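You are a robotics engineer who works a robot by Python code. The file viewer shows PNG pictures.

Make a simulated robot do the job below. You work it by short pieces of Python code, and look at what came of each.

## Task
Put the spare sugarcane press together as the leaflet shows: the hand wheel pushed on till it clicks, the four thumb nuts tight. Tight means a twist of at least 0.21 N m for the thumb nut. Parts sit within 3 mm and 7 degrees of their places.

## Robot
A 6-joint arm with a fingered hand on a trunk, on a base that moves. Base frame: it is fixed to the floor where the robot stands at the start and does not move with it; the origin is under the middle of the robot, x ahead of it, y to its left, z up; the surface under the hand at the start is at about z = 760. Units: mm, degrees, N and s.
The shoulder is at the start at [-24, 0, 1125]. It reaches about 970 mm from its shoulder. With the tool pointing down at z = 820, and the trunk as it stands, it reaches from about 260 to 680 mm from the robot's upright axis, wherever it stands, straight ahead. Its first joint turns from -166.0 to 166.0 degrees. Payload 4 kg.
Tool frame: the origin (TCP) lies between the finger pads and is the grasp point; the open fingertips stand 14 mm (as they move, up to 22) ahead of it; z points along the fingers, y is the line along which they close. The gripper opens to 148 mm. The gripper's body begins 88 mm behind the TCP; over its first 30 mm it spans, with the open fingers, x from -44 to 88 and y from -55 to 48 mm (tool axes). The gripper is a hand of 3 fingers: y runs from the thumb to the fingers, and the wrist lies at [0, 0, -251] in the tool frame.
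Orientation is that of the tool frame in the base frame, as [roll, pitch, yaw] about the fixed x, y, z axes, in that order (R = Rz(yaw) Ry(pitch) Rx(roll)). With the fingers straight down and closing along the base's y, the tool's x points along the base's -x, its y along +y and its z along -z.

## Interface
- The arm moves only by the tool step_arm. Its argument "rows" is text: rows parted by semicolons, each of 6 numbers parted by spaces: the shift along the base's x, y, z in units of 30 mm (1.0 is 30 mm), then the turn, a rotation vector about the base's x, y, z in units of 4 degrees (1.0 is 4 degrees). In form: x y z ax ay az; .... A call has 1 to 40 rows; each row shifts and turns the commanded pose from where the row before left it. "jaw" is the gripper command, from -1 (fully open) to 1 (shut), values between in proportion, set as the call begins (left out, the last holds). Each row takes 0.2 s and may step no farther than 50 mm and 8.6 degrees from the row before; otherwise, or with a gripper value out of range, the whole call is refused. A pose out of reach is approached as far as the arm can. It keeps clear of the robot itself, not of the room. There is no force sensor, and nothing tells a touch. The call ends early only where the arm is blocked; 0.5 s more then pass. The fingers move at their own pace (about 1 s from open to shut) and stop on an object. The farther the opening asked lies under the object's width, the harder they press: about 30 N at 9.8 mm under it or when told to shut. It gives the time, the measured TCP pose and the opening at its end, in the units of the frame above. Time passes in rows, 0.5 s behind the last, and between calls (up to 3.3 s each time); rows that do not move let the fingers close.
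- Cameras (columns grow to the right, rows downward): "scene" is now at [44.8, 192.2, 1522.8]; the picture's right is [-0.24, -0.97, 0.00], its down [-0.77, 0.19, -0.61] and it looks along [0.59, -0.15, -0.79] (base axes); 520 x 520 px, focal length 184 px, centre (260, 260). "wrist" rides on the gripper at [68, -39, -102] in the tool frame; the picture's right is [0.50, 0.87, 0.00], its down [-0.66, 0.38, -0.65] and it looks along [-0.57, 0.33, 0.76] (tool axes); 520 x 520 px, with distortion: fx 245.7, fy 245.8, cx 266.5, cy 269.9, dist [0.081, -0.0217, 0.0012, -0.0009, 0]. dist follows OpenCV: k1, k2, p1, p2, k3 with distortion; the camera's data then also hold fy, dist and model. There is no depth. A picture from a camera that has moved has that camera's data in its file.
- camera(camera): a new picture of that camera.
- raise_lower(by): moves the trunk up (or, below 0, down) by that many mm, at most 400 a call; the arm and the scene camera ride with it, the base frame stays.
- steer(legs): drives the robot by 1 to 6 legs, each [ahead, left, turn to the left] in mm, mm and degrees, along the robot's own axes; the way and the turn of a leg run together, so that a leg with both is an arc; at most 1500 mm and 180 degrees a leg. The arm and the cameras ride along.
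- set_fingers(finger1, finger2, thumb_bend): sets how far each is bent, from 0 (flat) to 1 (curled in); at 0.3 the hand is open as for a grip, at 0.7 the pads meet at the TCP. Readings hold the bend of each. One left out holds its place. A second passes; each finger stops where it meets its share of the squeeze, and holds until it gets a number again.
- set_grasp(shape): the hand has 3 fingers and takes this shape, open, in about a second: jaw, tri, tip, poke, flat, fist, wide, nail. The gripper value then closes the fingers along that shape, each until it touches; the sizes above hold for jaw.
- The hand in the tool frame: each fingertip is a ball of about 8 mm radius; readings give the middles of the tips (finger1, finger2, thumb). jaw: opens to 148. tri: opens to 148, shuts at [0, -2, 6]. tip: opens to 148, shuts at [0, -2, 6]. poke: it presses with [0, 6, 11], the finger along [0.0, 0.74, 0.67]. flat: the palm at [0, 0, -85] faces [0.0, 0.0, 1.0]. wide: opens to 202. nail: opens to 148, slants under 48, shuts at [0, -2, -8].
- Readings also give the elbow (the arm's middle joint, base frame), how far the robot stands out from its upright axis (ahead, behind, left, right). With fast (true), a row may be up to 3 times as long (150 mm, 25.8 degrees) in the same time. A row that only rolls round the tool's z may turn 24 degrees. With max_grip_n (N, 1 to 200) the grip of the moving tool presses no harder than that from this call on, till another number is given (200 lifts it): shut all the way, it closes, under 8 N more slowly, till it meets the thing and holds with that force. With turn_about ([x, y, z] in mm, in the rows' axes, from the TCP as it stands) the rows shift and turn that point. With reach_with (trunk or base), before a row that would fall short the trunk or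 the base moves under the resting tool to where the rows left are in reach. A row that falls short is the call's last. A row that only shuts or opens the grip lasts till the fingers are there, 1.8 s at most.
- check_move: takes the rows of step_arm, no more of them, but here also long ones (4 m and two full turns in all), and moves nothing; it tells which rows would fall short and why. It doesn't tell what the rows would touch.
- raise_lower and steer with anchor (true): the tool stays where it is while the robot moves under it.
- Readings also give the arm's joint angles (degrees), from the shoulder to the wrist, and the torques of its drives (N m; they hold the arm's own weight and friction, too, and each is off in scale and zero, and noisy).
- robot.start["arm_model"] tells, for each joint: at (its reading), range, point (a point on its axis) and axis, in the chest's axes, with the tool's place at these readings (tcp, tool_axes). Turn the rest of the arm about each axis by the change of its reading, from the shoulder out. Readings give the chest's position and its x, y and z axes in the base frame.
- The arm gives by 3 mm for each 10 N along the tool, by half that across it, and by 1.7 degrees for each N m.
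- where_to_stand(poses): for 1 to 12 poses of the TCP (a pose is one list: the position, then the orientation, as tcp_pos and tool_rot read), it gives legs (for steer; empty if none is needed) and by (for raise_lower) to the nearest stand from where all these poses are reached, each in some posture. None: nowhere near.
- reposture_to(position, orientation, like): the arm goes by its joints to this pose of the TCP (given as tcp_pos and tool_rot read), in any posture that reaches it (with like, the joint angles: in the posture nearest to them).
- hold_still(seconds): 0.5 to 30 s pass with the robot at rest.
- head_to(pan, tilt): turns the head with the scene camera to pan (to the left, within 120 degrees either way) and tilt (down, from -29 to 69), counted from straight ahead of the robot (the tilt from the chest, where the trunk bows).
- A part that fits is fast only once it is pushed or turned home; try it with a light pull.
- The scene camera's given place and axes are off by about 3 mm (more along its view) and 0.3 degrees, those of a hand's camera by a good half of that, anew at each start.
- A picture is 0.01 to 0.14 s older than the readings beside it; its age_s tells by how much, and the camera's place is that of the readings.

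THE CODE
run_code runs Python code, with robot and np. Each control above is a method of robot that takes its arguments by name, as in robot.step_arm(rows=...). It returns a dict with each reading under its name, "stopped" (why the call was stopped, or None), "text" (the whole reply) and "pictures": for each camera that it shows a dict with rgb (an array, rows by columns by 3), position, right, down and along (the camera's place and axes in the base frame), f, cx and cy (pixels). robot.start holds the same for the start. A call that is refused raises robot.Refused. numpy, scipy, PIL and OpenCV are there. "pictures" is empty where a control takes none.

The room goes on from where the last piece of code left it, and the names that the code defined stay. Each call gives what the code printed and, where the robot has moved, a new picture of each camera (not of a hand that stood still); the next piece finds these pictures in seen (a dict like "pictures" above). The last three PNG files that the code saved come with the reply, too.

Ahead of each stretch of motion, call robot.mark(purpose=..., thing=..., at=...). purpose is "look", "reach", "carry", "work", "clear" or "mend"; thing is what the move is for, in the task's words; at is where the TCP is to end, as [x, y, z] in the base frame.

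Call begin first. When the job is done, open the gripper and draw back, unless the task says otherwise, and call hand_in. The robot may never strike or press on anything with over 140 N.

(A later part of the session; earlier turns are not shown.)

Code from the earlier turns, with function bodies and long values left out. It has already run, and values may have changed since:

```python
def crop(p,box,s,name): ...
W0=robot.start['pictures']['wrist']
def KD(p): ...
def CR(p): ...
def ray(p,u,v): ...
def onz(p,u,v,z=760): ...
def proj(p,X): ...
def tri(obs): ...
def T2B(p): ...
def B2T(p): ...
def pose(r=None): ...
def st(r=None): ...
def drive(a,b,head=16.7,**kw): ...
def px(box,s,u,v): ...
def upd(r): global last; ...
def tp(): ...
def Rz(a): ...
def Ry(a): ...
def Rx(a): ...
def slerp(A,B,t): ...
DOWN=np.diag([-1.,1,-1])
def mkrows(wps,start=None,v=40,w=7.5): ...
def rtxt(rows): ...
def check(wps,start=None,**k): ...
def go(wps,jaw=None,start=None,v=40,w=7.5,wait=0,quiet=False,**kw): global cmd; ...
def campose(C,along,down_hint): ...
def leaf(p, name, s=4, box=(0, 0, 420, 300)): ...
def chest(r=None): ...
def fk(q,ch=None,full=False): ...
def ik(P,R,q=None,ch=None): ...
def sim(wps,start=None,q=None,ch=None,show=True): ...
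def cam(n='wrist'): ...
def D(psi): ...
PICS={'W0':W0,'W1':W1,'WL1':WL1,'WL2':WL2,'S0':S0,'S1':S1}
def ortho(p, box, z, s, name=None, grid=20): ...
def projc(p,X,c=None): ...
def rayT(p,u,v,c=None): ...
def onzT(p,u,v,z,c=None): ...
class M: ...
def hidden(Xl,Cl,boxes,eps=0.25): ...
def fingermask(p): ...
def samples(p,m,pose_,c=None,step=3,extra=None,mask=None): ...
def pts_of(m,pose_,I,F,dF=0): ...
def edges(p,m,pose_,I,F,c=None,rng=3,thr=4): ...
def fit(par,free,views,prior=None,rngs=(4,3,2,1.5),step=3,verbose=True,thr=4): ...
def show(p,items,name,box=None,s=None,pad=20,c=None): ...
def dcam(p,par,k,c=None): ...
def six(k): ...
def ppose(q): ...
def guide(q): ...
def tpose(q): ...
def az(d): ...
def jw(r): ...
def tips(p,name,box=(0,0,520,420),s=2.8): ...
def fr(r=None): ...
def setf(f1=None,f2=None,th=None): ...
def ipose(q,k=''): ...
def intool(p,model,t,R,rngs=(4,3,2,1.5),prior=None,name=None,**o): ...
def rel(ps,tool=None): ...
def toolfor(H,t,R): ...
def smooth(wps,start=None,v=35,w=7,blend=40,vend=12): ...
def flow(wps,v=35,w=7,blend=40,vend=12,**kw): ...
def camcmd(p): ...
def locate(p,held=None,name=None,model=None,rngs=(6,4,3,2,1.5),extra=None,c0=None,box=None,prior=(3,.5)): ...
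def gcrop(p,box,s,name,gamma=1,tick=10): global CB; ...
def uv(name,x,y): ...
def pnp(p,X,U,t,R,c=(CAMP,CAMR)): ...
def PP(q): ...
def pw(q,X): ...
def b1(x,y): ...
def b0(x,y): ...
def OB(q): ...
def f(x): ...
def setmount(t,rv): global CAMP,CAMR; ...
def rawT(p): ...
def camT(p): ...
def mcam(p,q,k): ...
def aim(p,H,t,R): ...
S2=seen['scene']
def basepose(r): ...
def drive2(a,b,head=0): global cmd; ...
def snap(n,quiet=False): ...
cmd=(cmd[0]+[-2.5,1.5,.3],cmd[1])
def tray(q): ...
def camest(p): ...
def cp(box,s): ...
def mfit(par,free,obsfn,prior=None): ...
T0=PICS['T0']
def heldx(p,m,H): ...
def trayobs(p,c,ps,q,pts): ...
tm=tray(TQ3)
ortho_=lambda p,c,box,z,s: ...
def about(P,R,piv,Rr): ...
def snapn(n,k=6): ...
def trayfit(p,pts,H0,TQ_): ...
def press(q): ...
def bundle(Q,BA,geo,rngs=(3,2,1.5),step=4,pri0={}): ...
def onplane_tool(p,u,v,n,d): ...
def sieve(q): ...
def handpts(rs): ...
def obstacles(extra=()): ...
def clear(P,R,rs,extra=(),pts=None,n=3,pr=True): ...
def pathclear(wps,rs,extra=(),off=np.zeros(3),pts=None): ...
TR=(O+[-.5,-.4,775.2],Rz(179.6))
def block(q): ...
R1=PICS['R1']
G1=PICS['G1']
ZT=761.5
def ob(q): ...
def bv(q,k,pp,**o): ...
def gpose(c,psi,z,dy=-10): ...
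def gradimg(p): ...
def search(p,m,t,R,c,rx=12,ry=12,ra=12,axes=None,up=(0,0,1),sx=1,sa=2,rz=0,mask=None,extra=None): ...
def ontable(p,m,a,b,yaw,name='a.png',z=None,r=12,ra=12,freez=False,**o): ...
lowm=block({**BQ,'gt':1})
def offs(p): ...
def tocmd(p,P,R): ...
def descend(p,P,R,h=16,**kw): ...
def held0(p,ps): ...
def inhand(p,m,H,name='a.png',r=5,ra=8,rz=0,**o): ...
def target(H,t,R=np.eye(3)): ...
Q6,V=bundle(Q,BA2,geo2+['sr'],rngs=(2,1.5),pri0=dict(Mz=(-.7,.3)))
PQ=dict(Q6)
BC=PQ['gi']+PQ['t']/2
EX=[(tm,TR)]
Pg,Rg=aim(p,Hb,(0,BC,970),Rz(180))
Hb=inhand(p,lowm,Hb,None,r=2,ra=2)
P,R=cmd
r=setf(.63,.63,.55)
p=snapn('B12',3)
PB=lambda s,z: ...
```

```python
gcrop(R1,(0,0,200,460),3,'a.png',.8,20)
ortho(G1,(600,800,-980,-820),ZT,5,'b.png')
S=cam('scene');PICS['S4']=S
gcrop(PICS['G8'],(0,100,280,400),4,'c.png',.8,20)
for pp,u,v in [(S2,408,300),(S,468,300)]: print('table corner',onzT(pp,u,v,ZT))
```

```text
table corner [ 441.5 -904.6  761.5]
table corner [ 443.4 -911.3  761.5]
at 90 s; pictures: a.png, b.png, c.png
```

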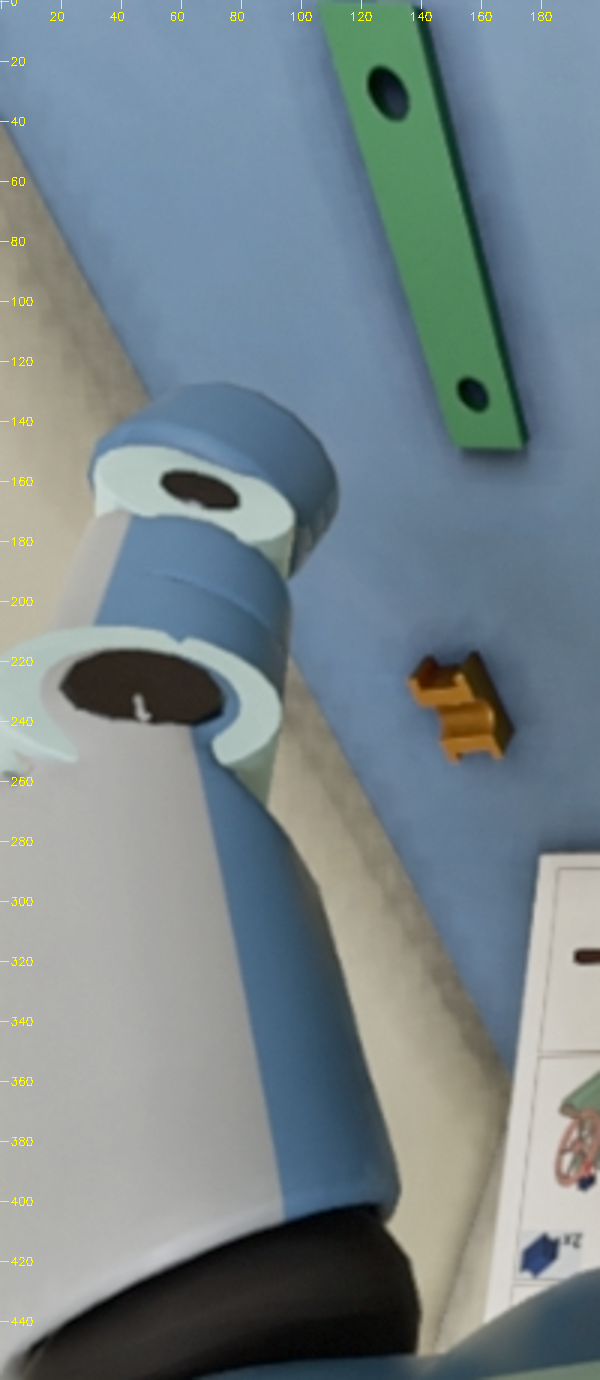

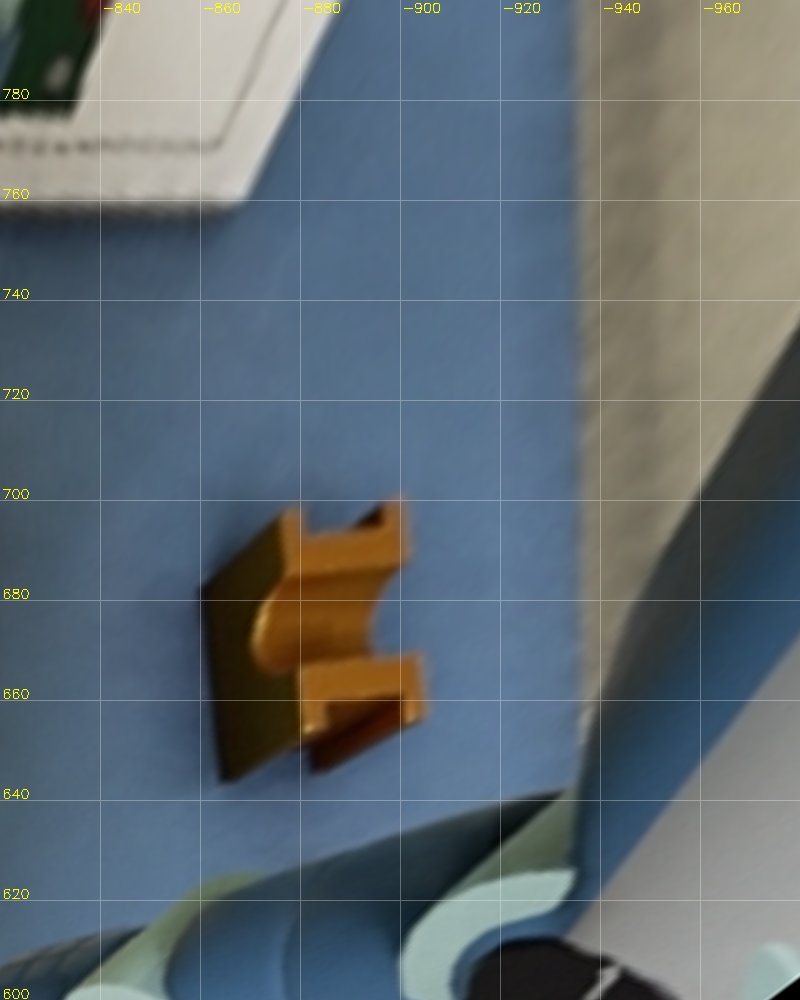

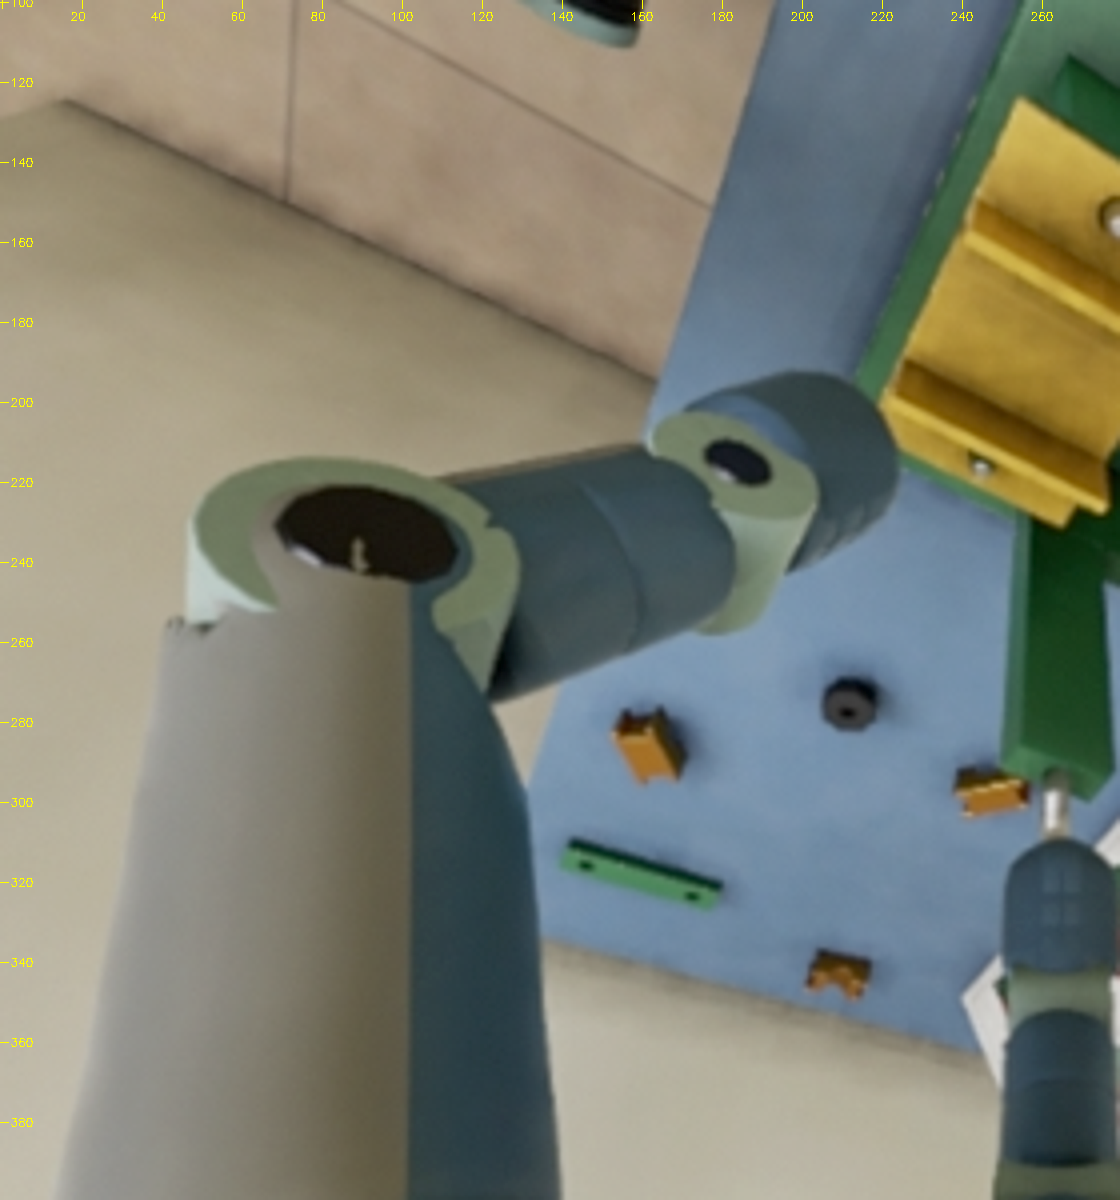

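```python
G8=PICS['G8'];a_=cp((0,100),4)
for x in [(70,102),(285,203),(650,380)]: print(onzT(G8,*a_(*x),0))
for x in [(560,942),(960,1050)]: print(onzT(G8,*a_(*x),ZT))
for ps_ in (6,-174):
    Pg,Rg=gpose([668,-874],ps_,ZT+16.8,-14);hp=handpts((16,16,37));X=hp[:,:3]@Rg.T+Pg;print(ps_,(X[:,1]-hp[:,3]).min(),(X[:,0]+hp[:,3]).max())
```

```text
[-226.2 -959.9    0. ]
[ -47.3 -958.7    0. ]
[ 324.1 -962.5    0. ]
[ 491.9 -935.2  761.5]
[ 790.7 -937.9  761.5]
6 -931.288997081386 718.268325015778
-174 -935.7041823498868 752.0928592951251
at 90 s; pictures: none, as the robot has not moved
```

```python
P,R=cmd
r=flow([(P+[0,0,95],R),(P+[-5,-10,122],R)],quiet=True)
robot.mark(purpose='reach',thing='lower bronze bearing',at=T2B([666,-860,778]).tolist())
r=drive2(235,-410)
Pg,Rg=gpose([668,-874],6,ZT+16.8,-14)
wps=smooth([([590,-690,980],D(-100)),([640,-820,880],D(-5)),(Pg+[0,0,42],Rg)],v=40,w=8)
sim(wps[::5]+[(Pg,Rg)]);pathclear(wps,(20,20,36))
```

```text
t 95.6 tcpT [ 584.3 -600.  1034.5] rotT [178.4  -0.1  -0.3] w 35.4 J [27.2, 7.5, 0.0, 115.9, 2.8, 49.0, 61.1] base [ 236.9 -409.6] 16.3 chest [ 179.6 -408.9 1128.7] [-275.0, 42.0]
  err [-2.6 -0.6  0.5] fk [-1.8 -0.6 -0.6] h -0.44
[ 587.  -602.1 1032.4] [ 27.5   8.3 114.9   3.2  49.9  58. ] 
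[ 588.3 -640.1 1009.8] [ 32.1  13.1 112.7   4.7  47.5  18.7] 
[ 590.  -685.   982.9] [ 36.8  19.3 108.6   6.2  46.1 -26.7] 
[ 608.5 -738.   943.1] [ 40.   29.   99.9   6.8  45.4 -70.1] 
[ 629.3 -792.3  901.3] [  42.4   39.4   88.5    7.    46.7 -112.2] 
[ 658.3 -847.6  838.8] [  43.8   53.5   71.6    6.9   49.6 -141.1] 
[ 666.5 -860.1  778.3] [  43.6   62.    64.6    7.1   48.  -144.6] 
min clearance [(110.1, [587.0, -602.0, 1032.0]), (113.3, [587.0, -606.0, 1030.0])]
at 96 s; pictures: scene, wrist
```

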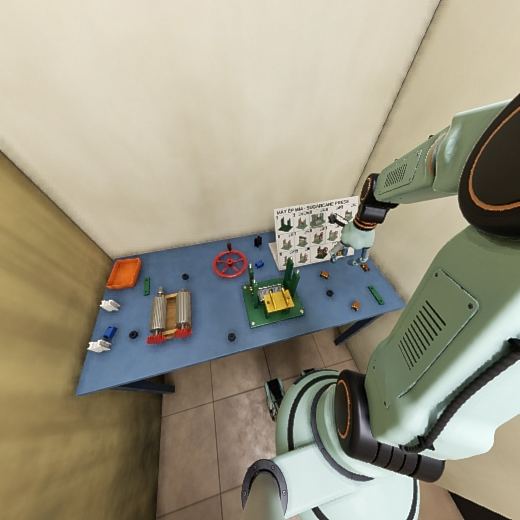

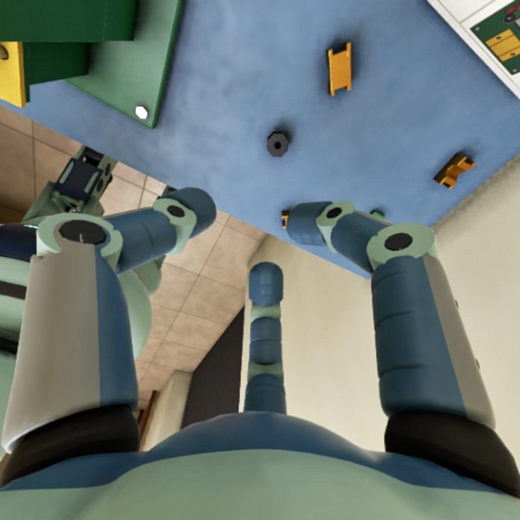

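```python
def resync():
    global cmd
    p=snap('_',True);cmd=(p['est']-[.5,.5,.5],cmd[1])
resync()
wps=smooth([([590,-690,980],D(-100)),([640,-820,880],D(-5)),(Pg+[0,0,40],Rg)],v=40,w=8)
r=go(wps,start=cmd,w=8.5)
r=setf(.66,.66,.545)
p=snapn('C1',3)
q=ontable(p,lowm,668,-874,6,r=6,ra=6)
```

```text
t 101.7 tcpT [ 665.7 -859.   818.5] rotT [ 179.1   -0.6 -174.3] w 35.4 J [44.0, 58.4, 0.0, 65.0, 6.9, 52.4, -144.2] base [ 236.8 -409.7] 16.3 chest [ 179.4 -408.8 1128.7] [-275.0, 42.0]
  err [-0.8  1.   0.2] [ 0.8  0.7 -0.3]
bend [0.66, 0.66, 0.55] r,z [[14.4, 5.3], [15.4, 5.7], [36.5, 5.9]] w 31.7
C1 cam-cmd [-0.4 -0.3  0.9] [0.6, 0.65, -0.18] read-cmd [-0.6  0.9  0.5] fk-cmd [-0.1  0.7  0.6] mean [-0.7  0.4  0.6]
a=667.49(0.05) b=-872.56(0.05) yaw=6.77(0.17) | n [428] rms 0.36
a.png box [205, 144, 288, 247] s 8
at 103 s; pictures: scene, wrist, a.png
```

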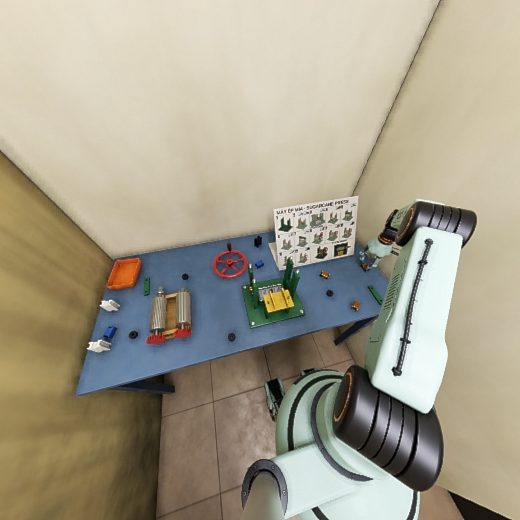

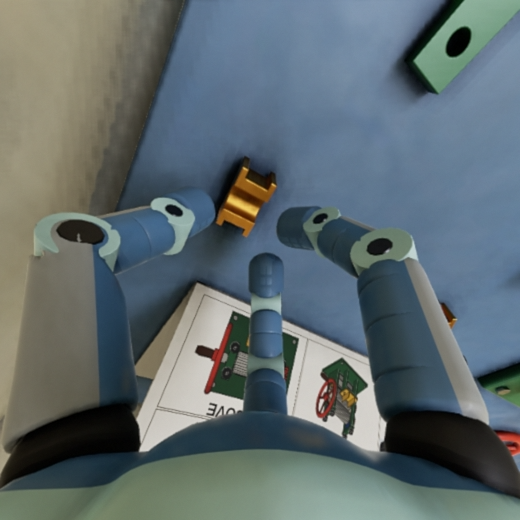

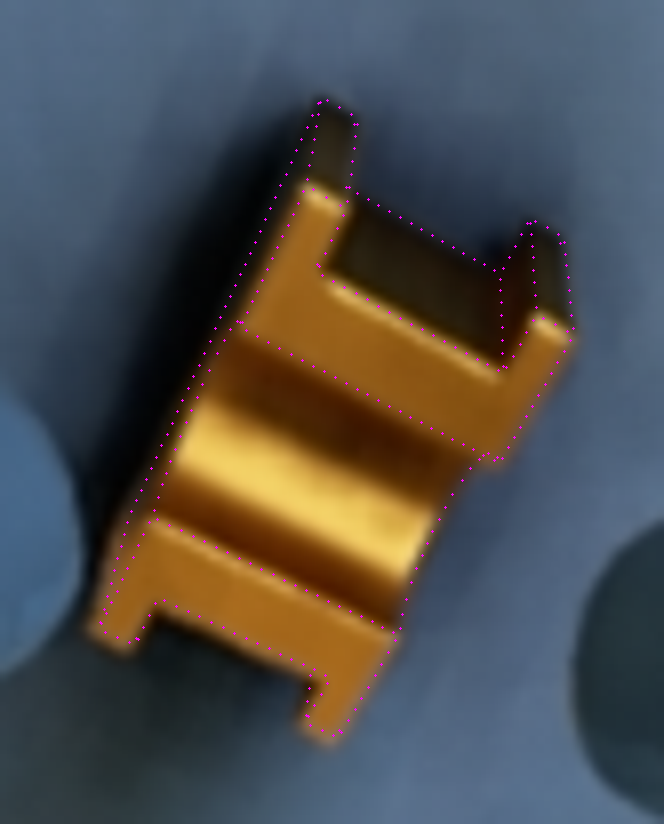

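```python
ZT=762.7
q=ontable(p,lowm,q['a'],q['b'],q['yaw'],None,r=2,ra=2)
Pg,Rg=tocmd(p,*gpose([q['a'],q['b']],q['yaw'],777.3,-14))
r=go([(Pg+[0,0,25],Rg,16),(Pg+[0,0,12],Rg,14),(Pg,Rg,7)],start=cmd)
r=setf(None,None,.635);print(r['fingertips'])
p=snapn('C2',3)
Hc=inhand(p,lowm,(np.array([0,-7,14.]),DOWN))
```

```text
a=667.15(0.06) b=-872.82(0.05) yaw=6.83(0.16) | n [425] rms 0.36
t 104.0 tcpT [ 665.6 -859.3  776.8] rotT [ 179.8    0.  -173.2] w 31.7 J [43.6, 62.2, 0.0, 64.6, 7.2, 48.0, -145.3] base [ 236.8 -409.7] 16.3 chest [ 179.6 -408.9 1128.7] [-275.0, 42.0]
  err [-0.5  0.   0.1] [ 0.6  0.5 -0.2]
bend [0.65, 0.65, 0.63] r,z [[18.2, 5.8], [18.0, 6.4], [21.4, 5.3]] w 21.0
[[14.3, 11.3, 5.8], [-13.8, 11.6, 6.4], [-0.3, -21.4, 5.3]]
C2 cam-cmd [-0.1  1.   0.3] [0.65, 0.53, -0.1] read-cmd [-0.7  0.2  0. ] fk-cmd [ 0.5  0.6 -0.5] mean [-0.4  0.6 -0. ]
x=1.48(0.23) y=-6.84(0.15) z=12.06(0.33) u=2.09(0.37) v=-0.63(0.32) w=-0.82(0.25) | n [179] rms 0.32
a.png box [197, 169, 316, 303] s 8
H [ 1.5 -6.8 12.1] [ 2.1 -0.7  1.2]
at 105 s; pictures: scene, wrist, a.png
```

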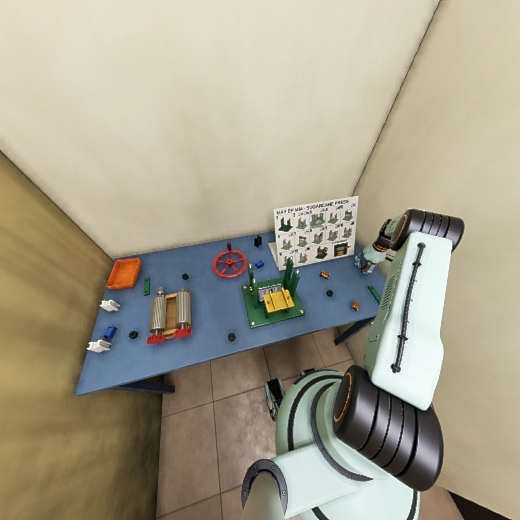

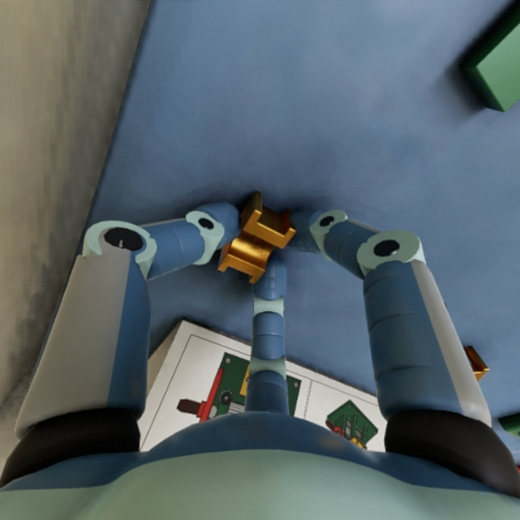

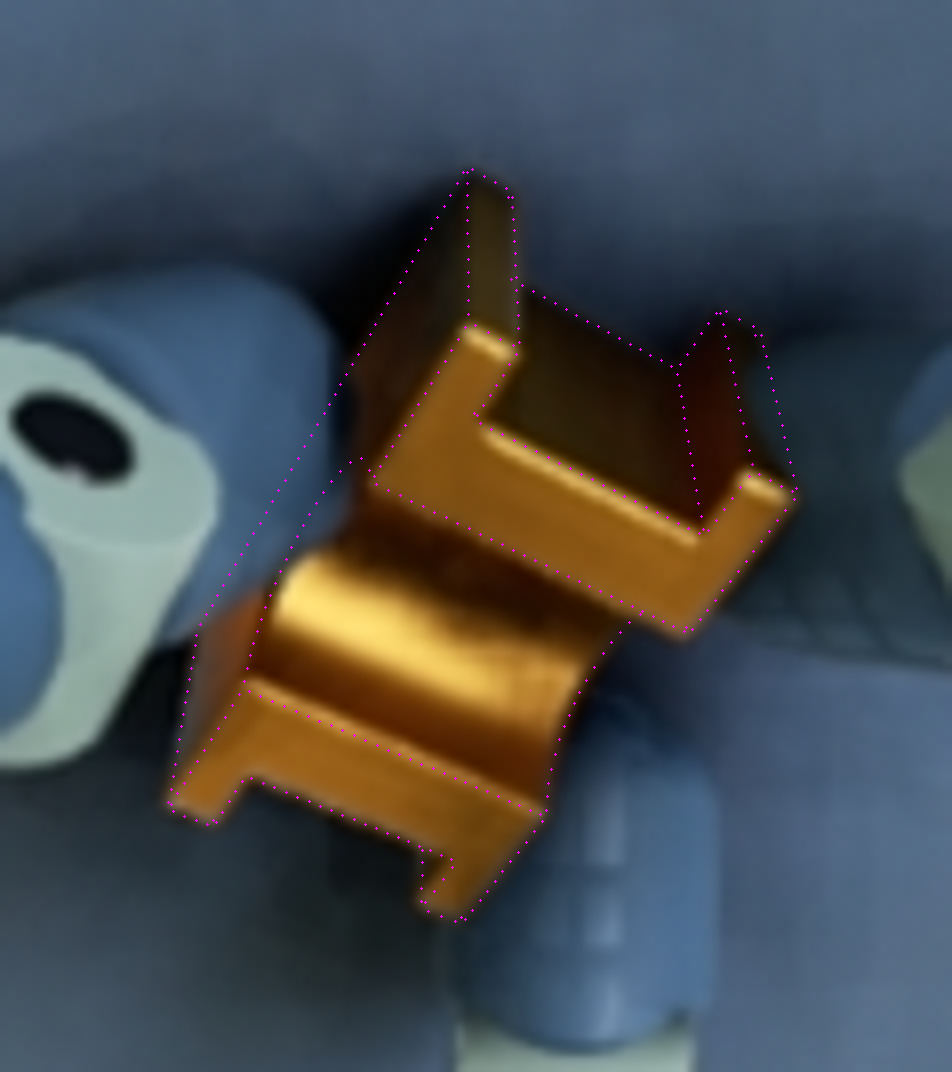

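```python
Pg,Rg=target(Hc,(0,-BC,976));Pg-=[.5,.5,.5]
wps=smooth([(cmd[0]+[0,8,70],None),([640,-640,990],Rg),(Pg+[0,-70,44],Rg),(Pg+[0,0,40],Rg),(Pg,Rg)],v=40,blend=25)
pathclear(wps,(18,18,22));sim(wps[::6]+[(Pg-[0,0,78],Rg)])
robot.mark(purpose='carry',thing='lower bronze bearing',at=T2B(Pg-[0,0,78]).tolist())
r=go(wps,start=cmd,w=8.5)
p=snapn('C3',4);print(r['fingertips'])
Hc=inhand(p,lowm,Hc,'b.png',r=3,ra=4)
locate(p,(lowm,Hc),'a.png',rngs=(4,3,2,1.5),prior=(1,.15),box=(195,110,345,310),extra=EX);
```

```text
min clearance [(5.6, [633.0, -438.0, 988.0]), (6.7, [633.0, -438.0, 1000.0])]
[ 666.2 -858.   788.5] [  43.6   60.2   66.7    7.2   47.2 -145.6] 
[ 650.8 -727.2  930.9] [  36.4   33.5   93.1    7.    48.2 -134.8] 
[ 633.6 -512.8 1028.8] [  15.2   10.5  111.6    4.8   51.9 -109.6] 
[ 633.2 -438.2  909.8] [   4.8   21.3  119.3    4.9   32.7 -100.4] 
t 109.2 tcpT [ 633.6 -438.3  986.3] rotT [ 177.2   -1.3 -179.2] w 20.3 J [5.2, 13.1, 0.0, 115.9, 4.7, 45.2, -99.9] base [ 236.8 -409.7] 16.3 chest [ 179.7 -408.9 1128.7] [-275.0, 42.0]
  err [ 0.4 -0.1 -1.5] [ 0.7  0.7 -0.3]
C3 cam-cmd [ 2.6 -0.2 -0.4] [0.53, 0.69, -0.05] read-cmd [ 0.4 -0.1 -1.5] fk-cmd [ 1.1  0.5 -1.4] mean [ 1.   0.1 -1.1]
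[[13.6, 11.3, 6.4], [-13.8, 11.6, 6.4], [-0.3, -21.4, 5.3]]
x=1.14(0.22) y=-6.99(0.16) z=12.36(0.39) u=0.75(0.36) v=0.84(0.32) w=0.20(0.25) | n [177] rms 0.34
b.png box [197, 170, 315, 303] s 8
H [ 1.1 -7.  12.4] [2.8 0.2 1.4]
Ax=-0.14(0.16) Ay=0.10(0.12) Az=0.36(0.13) Au=0.23(0.03) Av=0.20(0.04) Aw=0.05(0.04) | n [498] rms 0.33
tool [ 635.2 -437.8  987.7] tool-cmd [2.03, 0.4, -0.12] [0.76, 0.89, 0.0]
held rel press [1.67, -79.18, 975.0] [-0.01, 1.72, -0.15]
a.png box [195, 110, 345, 310] s 6.0
at 109 s; pictures: scene, wrist, b.png, a.png
```

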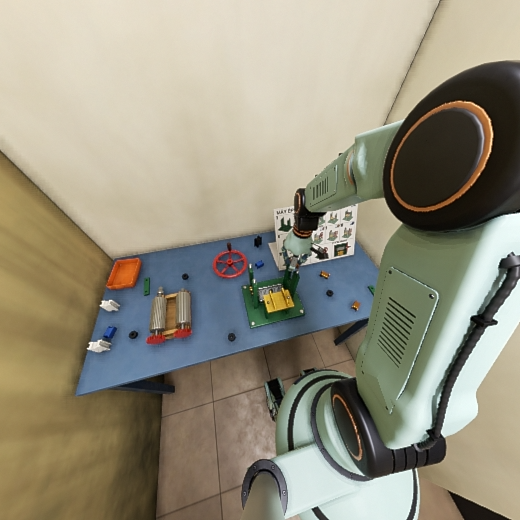

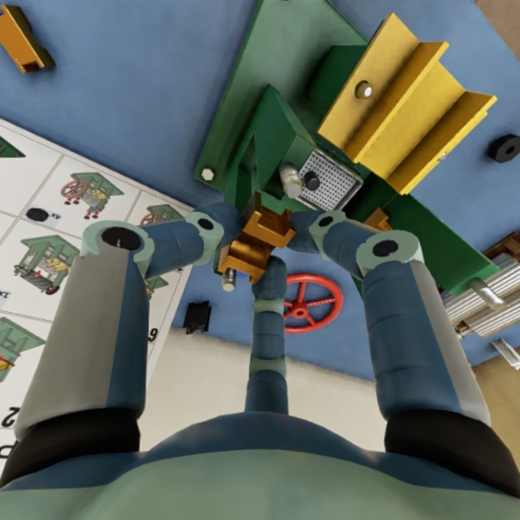

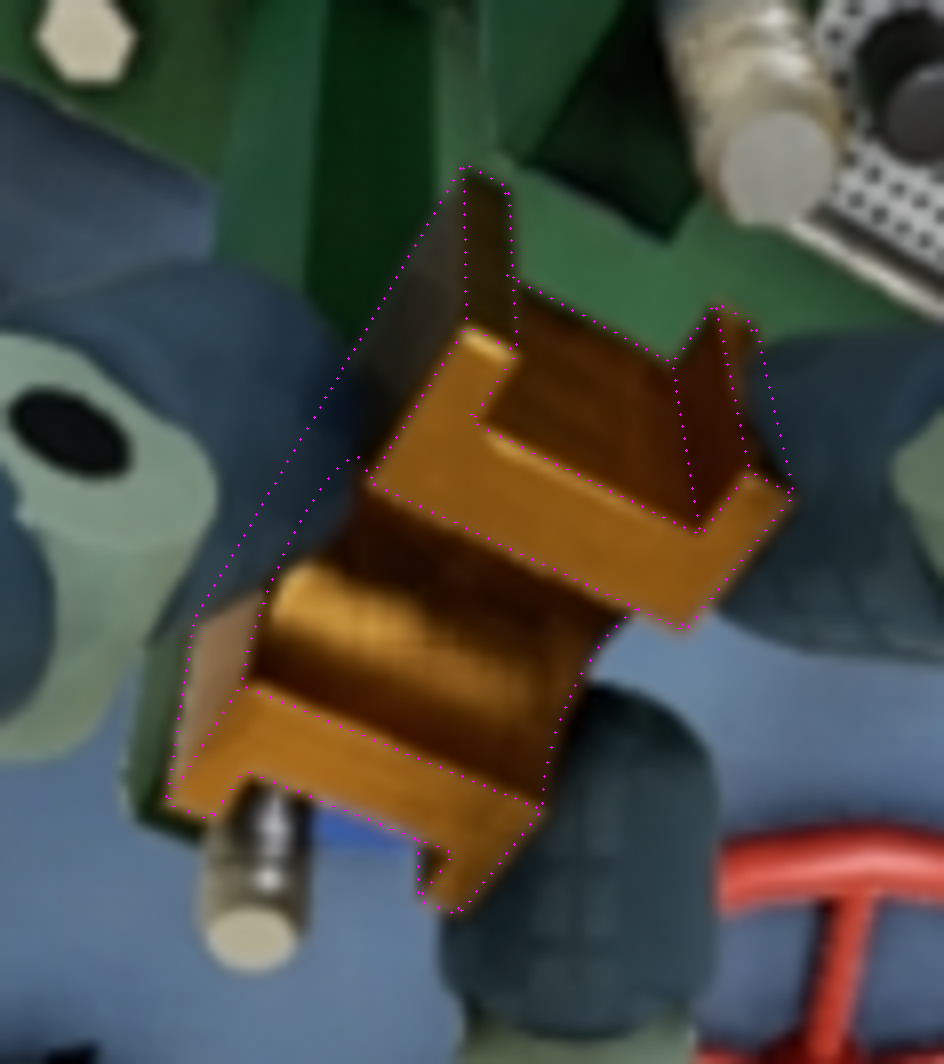

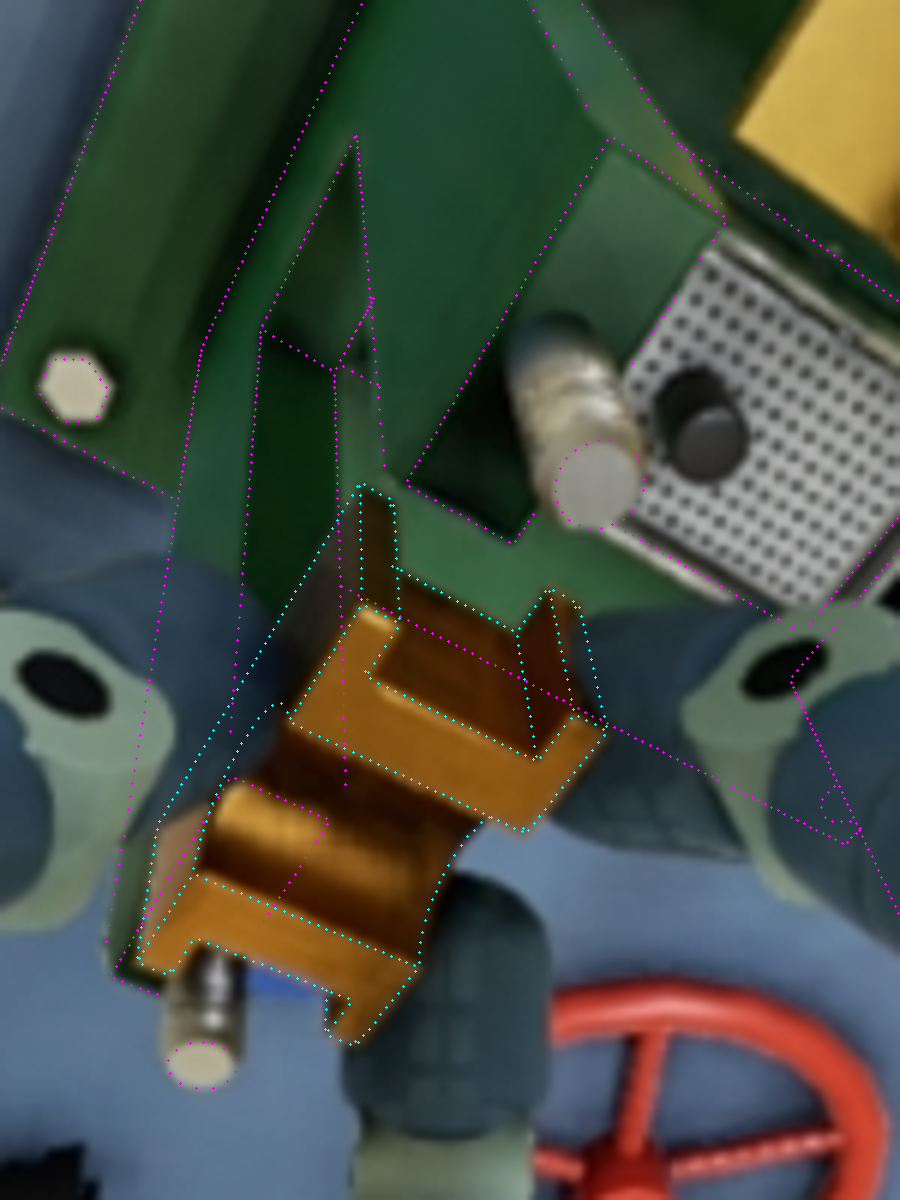

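```python
def feed(p,m,H,s,R=np.eye(3),depth=16,nm='X',z0=970):
    Pg,Rg=aim(p,H,(0,s*BC,z0),R)
    r=go([(Pg+[0,0,1.5],Rg,6),(Pg-[0,0,depth],Rg,4)],start=cmd)
    p=snapn(nm,3);print(r['fingertips'])
    H=inhand(p,m,H,None,r=2,ra=2)
    locate(p,(m,H),'a.png',rngs=(4,3,2,1.5),prior=(1,.15),box=(185,110,355,340),extra=EX)
    return p,H
p,Hc=feed(p,lowm,Hc,-1,nm='C4')
```

```text
t 110.8 tcpT [ 631.5 -436.7  966.8] rotT [ 177.4    0.5 -178.5] w 20.7 J [5.2, 14.1, 0.0, 118.9, 5.3, 39.4, -101.1] base [ 236.8 -409.7] 16.3 chest [ 179.5 -408.9 1128.7] [-275.0, 42.0]
  err [ 0.4  1.5 -0. ] [0.5 0.6 0.2]
C4 cam-cmd [ 1.5 -0.3 -0.7] [0.43, 0.67, 0.31] read-cmd [ 0.4  1.5 -0. ] fk-cmd [ 0.5  0.5 -1.3] mean [ 0.5  0.5 -0.7]
[[13.6, 11.3, 6.4], [-14.6, 9.8, 5.9], [-0.3, -21.4, 5.3]]
x=2.31(0.42) y=-7.35(0.18) z=10.69(0.49) u=0.52(0.39) v=0.17(0.48) w=-0.32(0.30) | n [155] rms 0.34
H [ 2.3 -7.4 10.7] [3.4 0.3 1. ]
Ax=0.18(0.14) Ay=0.24(0.11) Az=0.43(0.11) Au=0.21(0.03) Av=0.01(0.03) Aw=0.00(0.04) | n [481] rms 0.31
tool [ 632.7 -437.9  966.7] tool-cmd [1.63, 0.28, -0.16] [0.63, 0.68, 0.32]
held rel press [-1.48, -79.75, 955.62] [-0.65, -0.07, 0.64]
a.png box [185, 110, 355, 340] s 5.22
at 111 s; pictures: scene, wrist, a.png
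```

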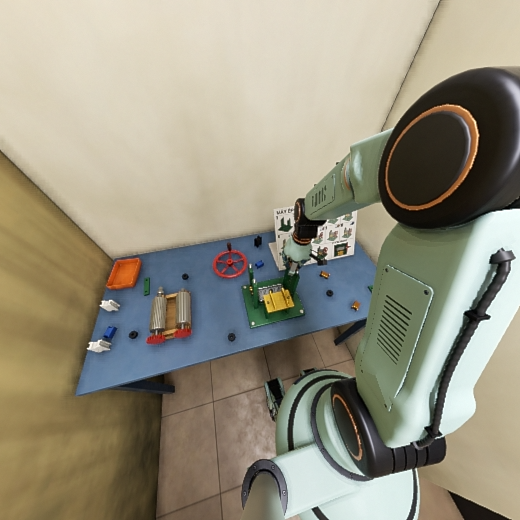

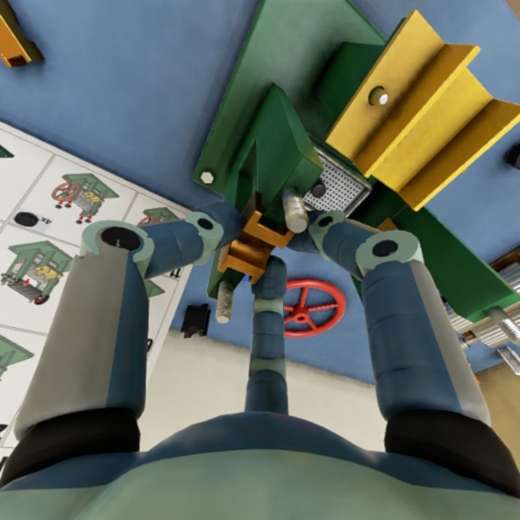

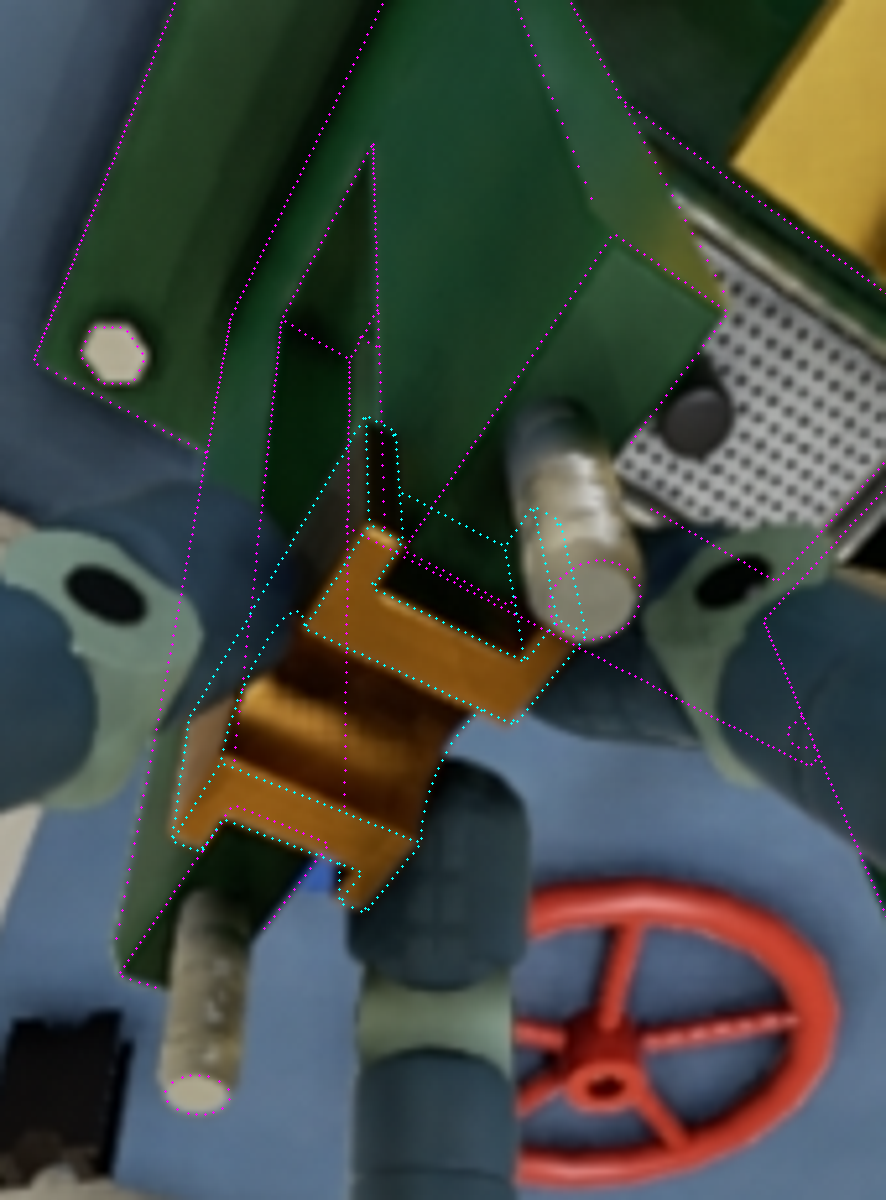

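```python
P,R=cmd
r=go([(P+[0,0,-55],R,9)],start=cmd)
robot.mark(purpose='clear',thing='lower bronze bearing',at=T2B(P+[0,0,60]).tolist())
r=setf(.63,.63,.55)
p=snapn('C5',3)
locate(p,None,rngs=(4,3,2,1.5),prior=(1,.15),extra=EX)
show(p,[(press(PQ),ppose(PQ)),(lowm,PB(-1,PQ['zs']))],'a.png',box=(170,120,370,330),c=p['cloc'])
gcrop(W0,(270,180,400,310),9,'b.png');gcrop(T0,(225,0,510,140),5,'c.png')
```

```text
t 112.6 tcpT [ 630.5 -437.   911. ] rotT [ 177.2    0.5 -178.6] w 20.7 J [5.1, 20.7, 0.0, 120.3, 6.5, 31.4, -102.5] base [ 236.8 -409.7] 16.3 chest [ 179.3 -408.9 1128.7] [-275.0, 42.0]
  err [-0.6  1.1 -0.8] [0.7 0.6 0.1]
bend [0.63, 0.63, 0.55] r,z [[21.5, 6.1], [21.3, 5.4], [35.9, 6.3]] w 34.9
C5 cam-cmd [ 1.6 -0.   0.6] [0.52, 0.67, 0.25] read-cmd [-0.5  1.2 -0.7] fk-cmd [ 1.6  0.7 -0.4] mean [ 0.6  0.6 -0.2]
Ax=0.53(0.11) Ay=0.16(0.10) Az=-0.91(0.05) Au=0.14(0.03) Av=-0.03(0.04) Aw=0.13(0.03) | n [560] rms 0.33
tool [ 633.2 -437.6  911.7] tool-cmd [2.05, 0.51, -0.13] [0.66, 0.64, 0.38]
a.png box [170, 120, 370, 330] s 5.71
at 114 s; pictures: scene, wrist, a.png, b.png, c.png
```

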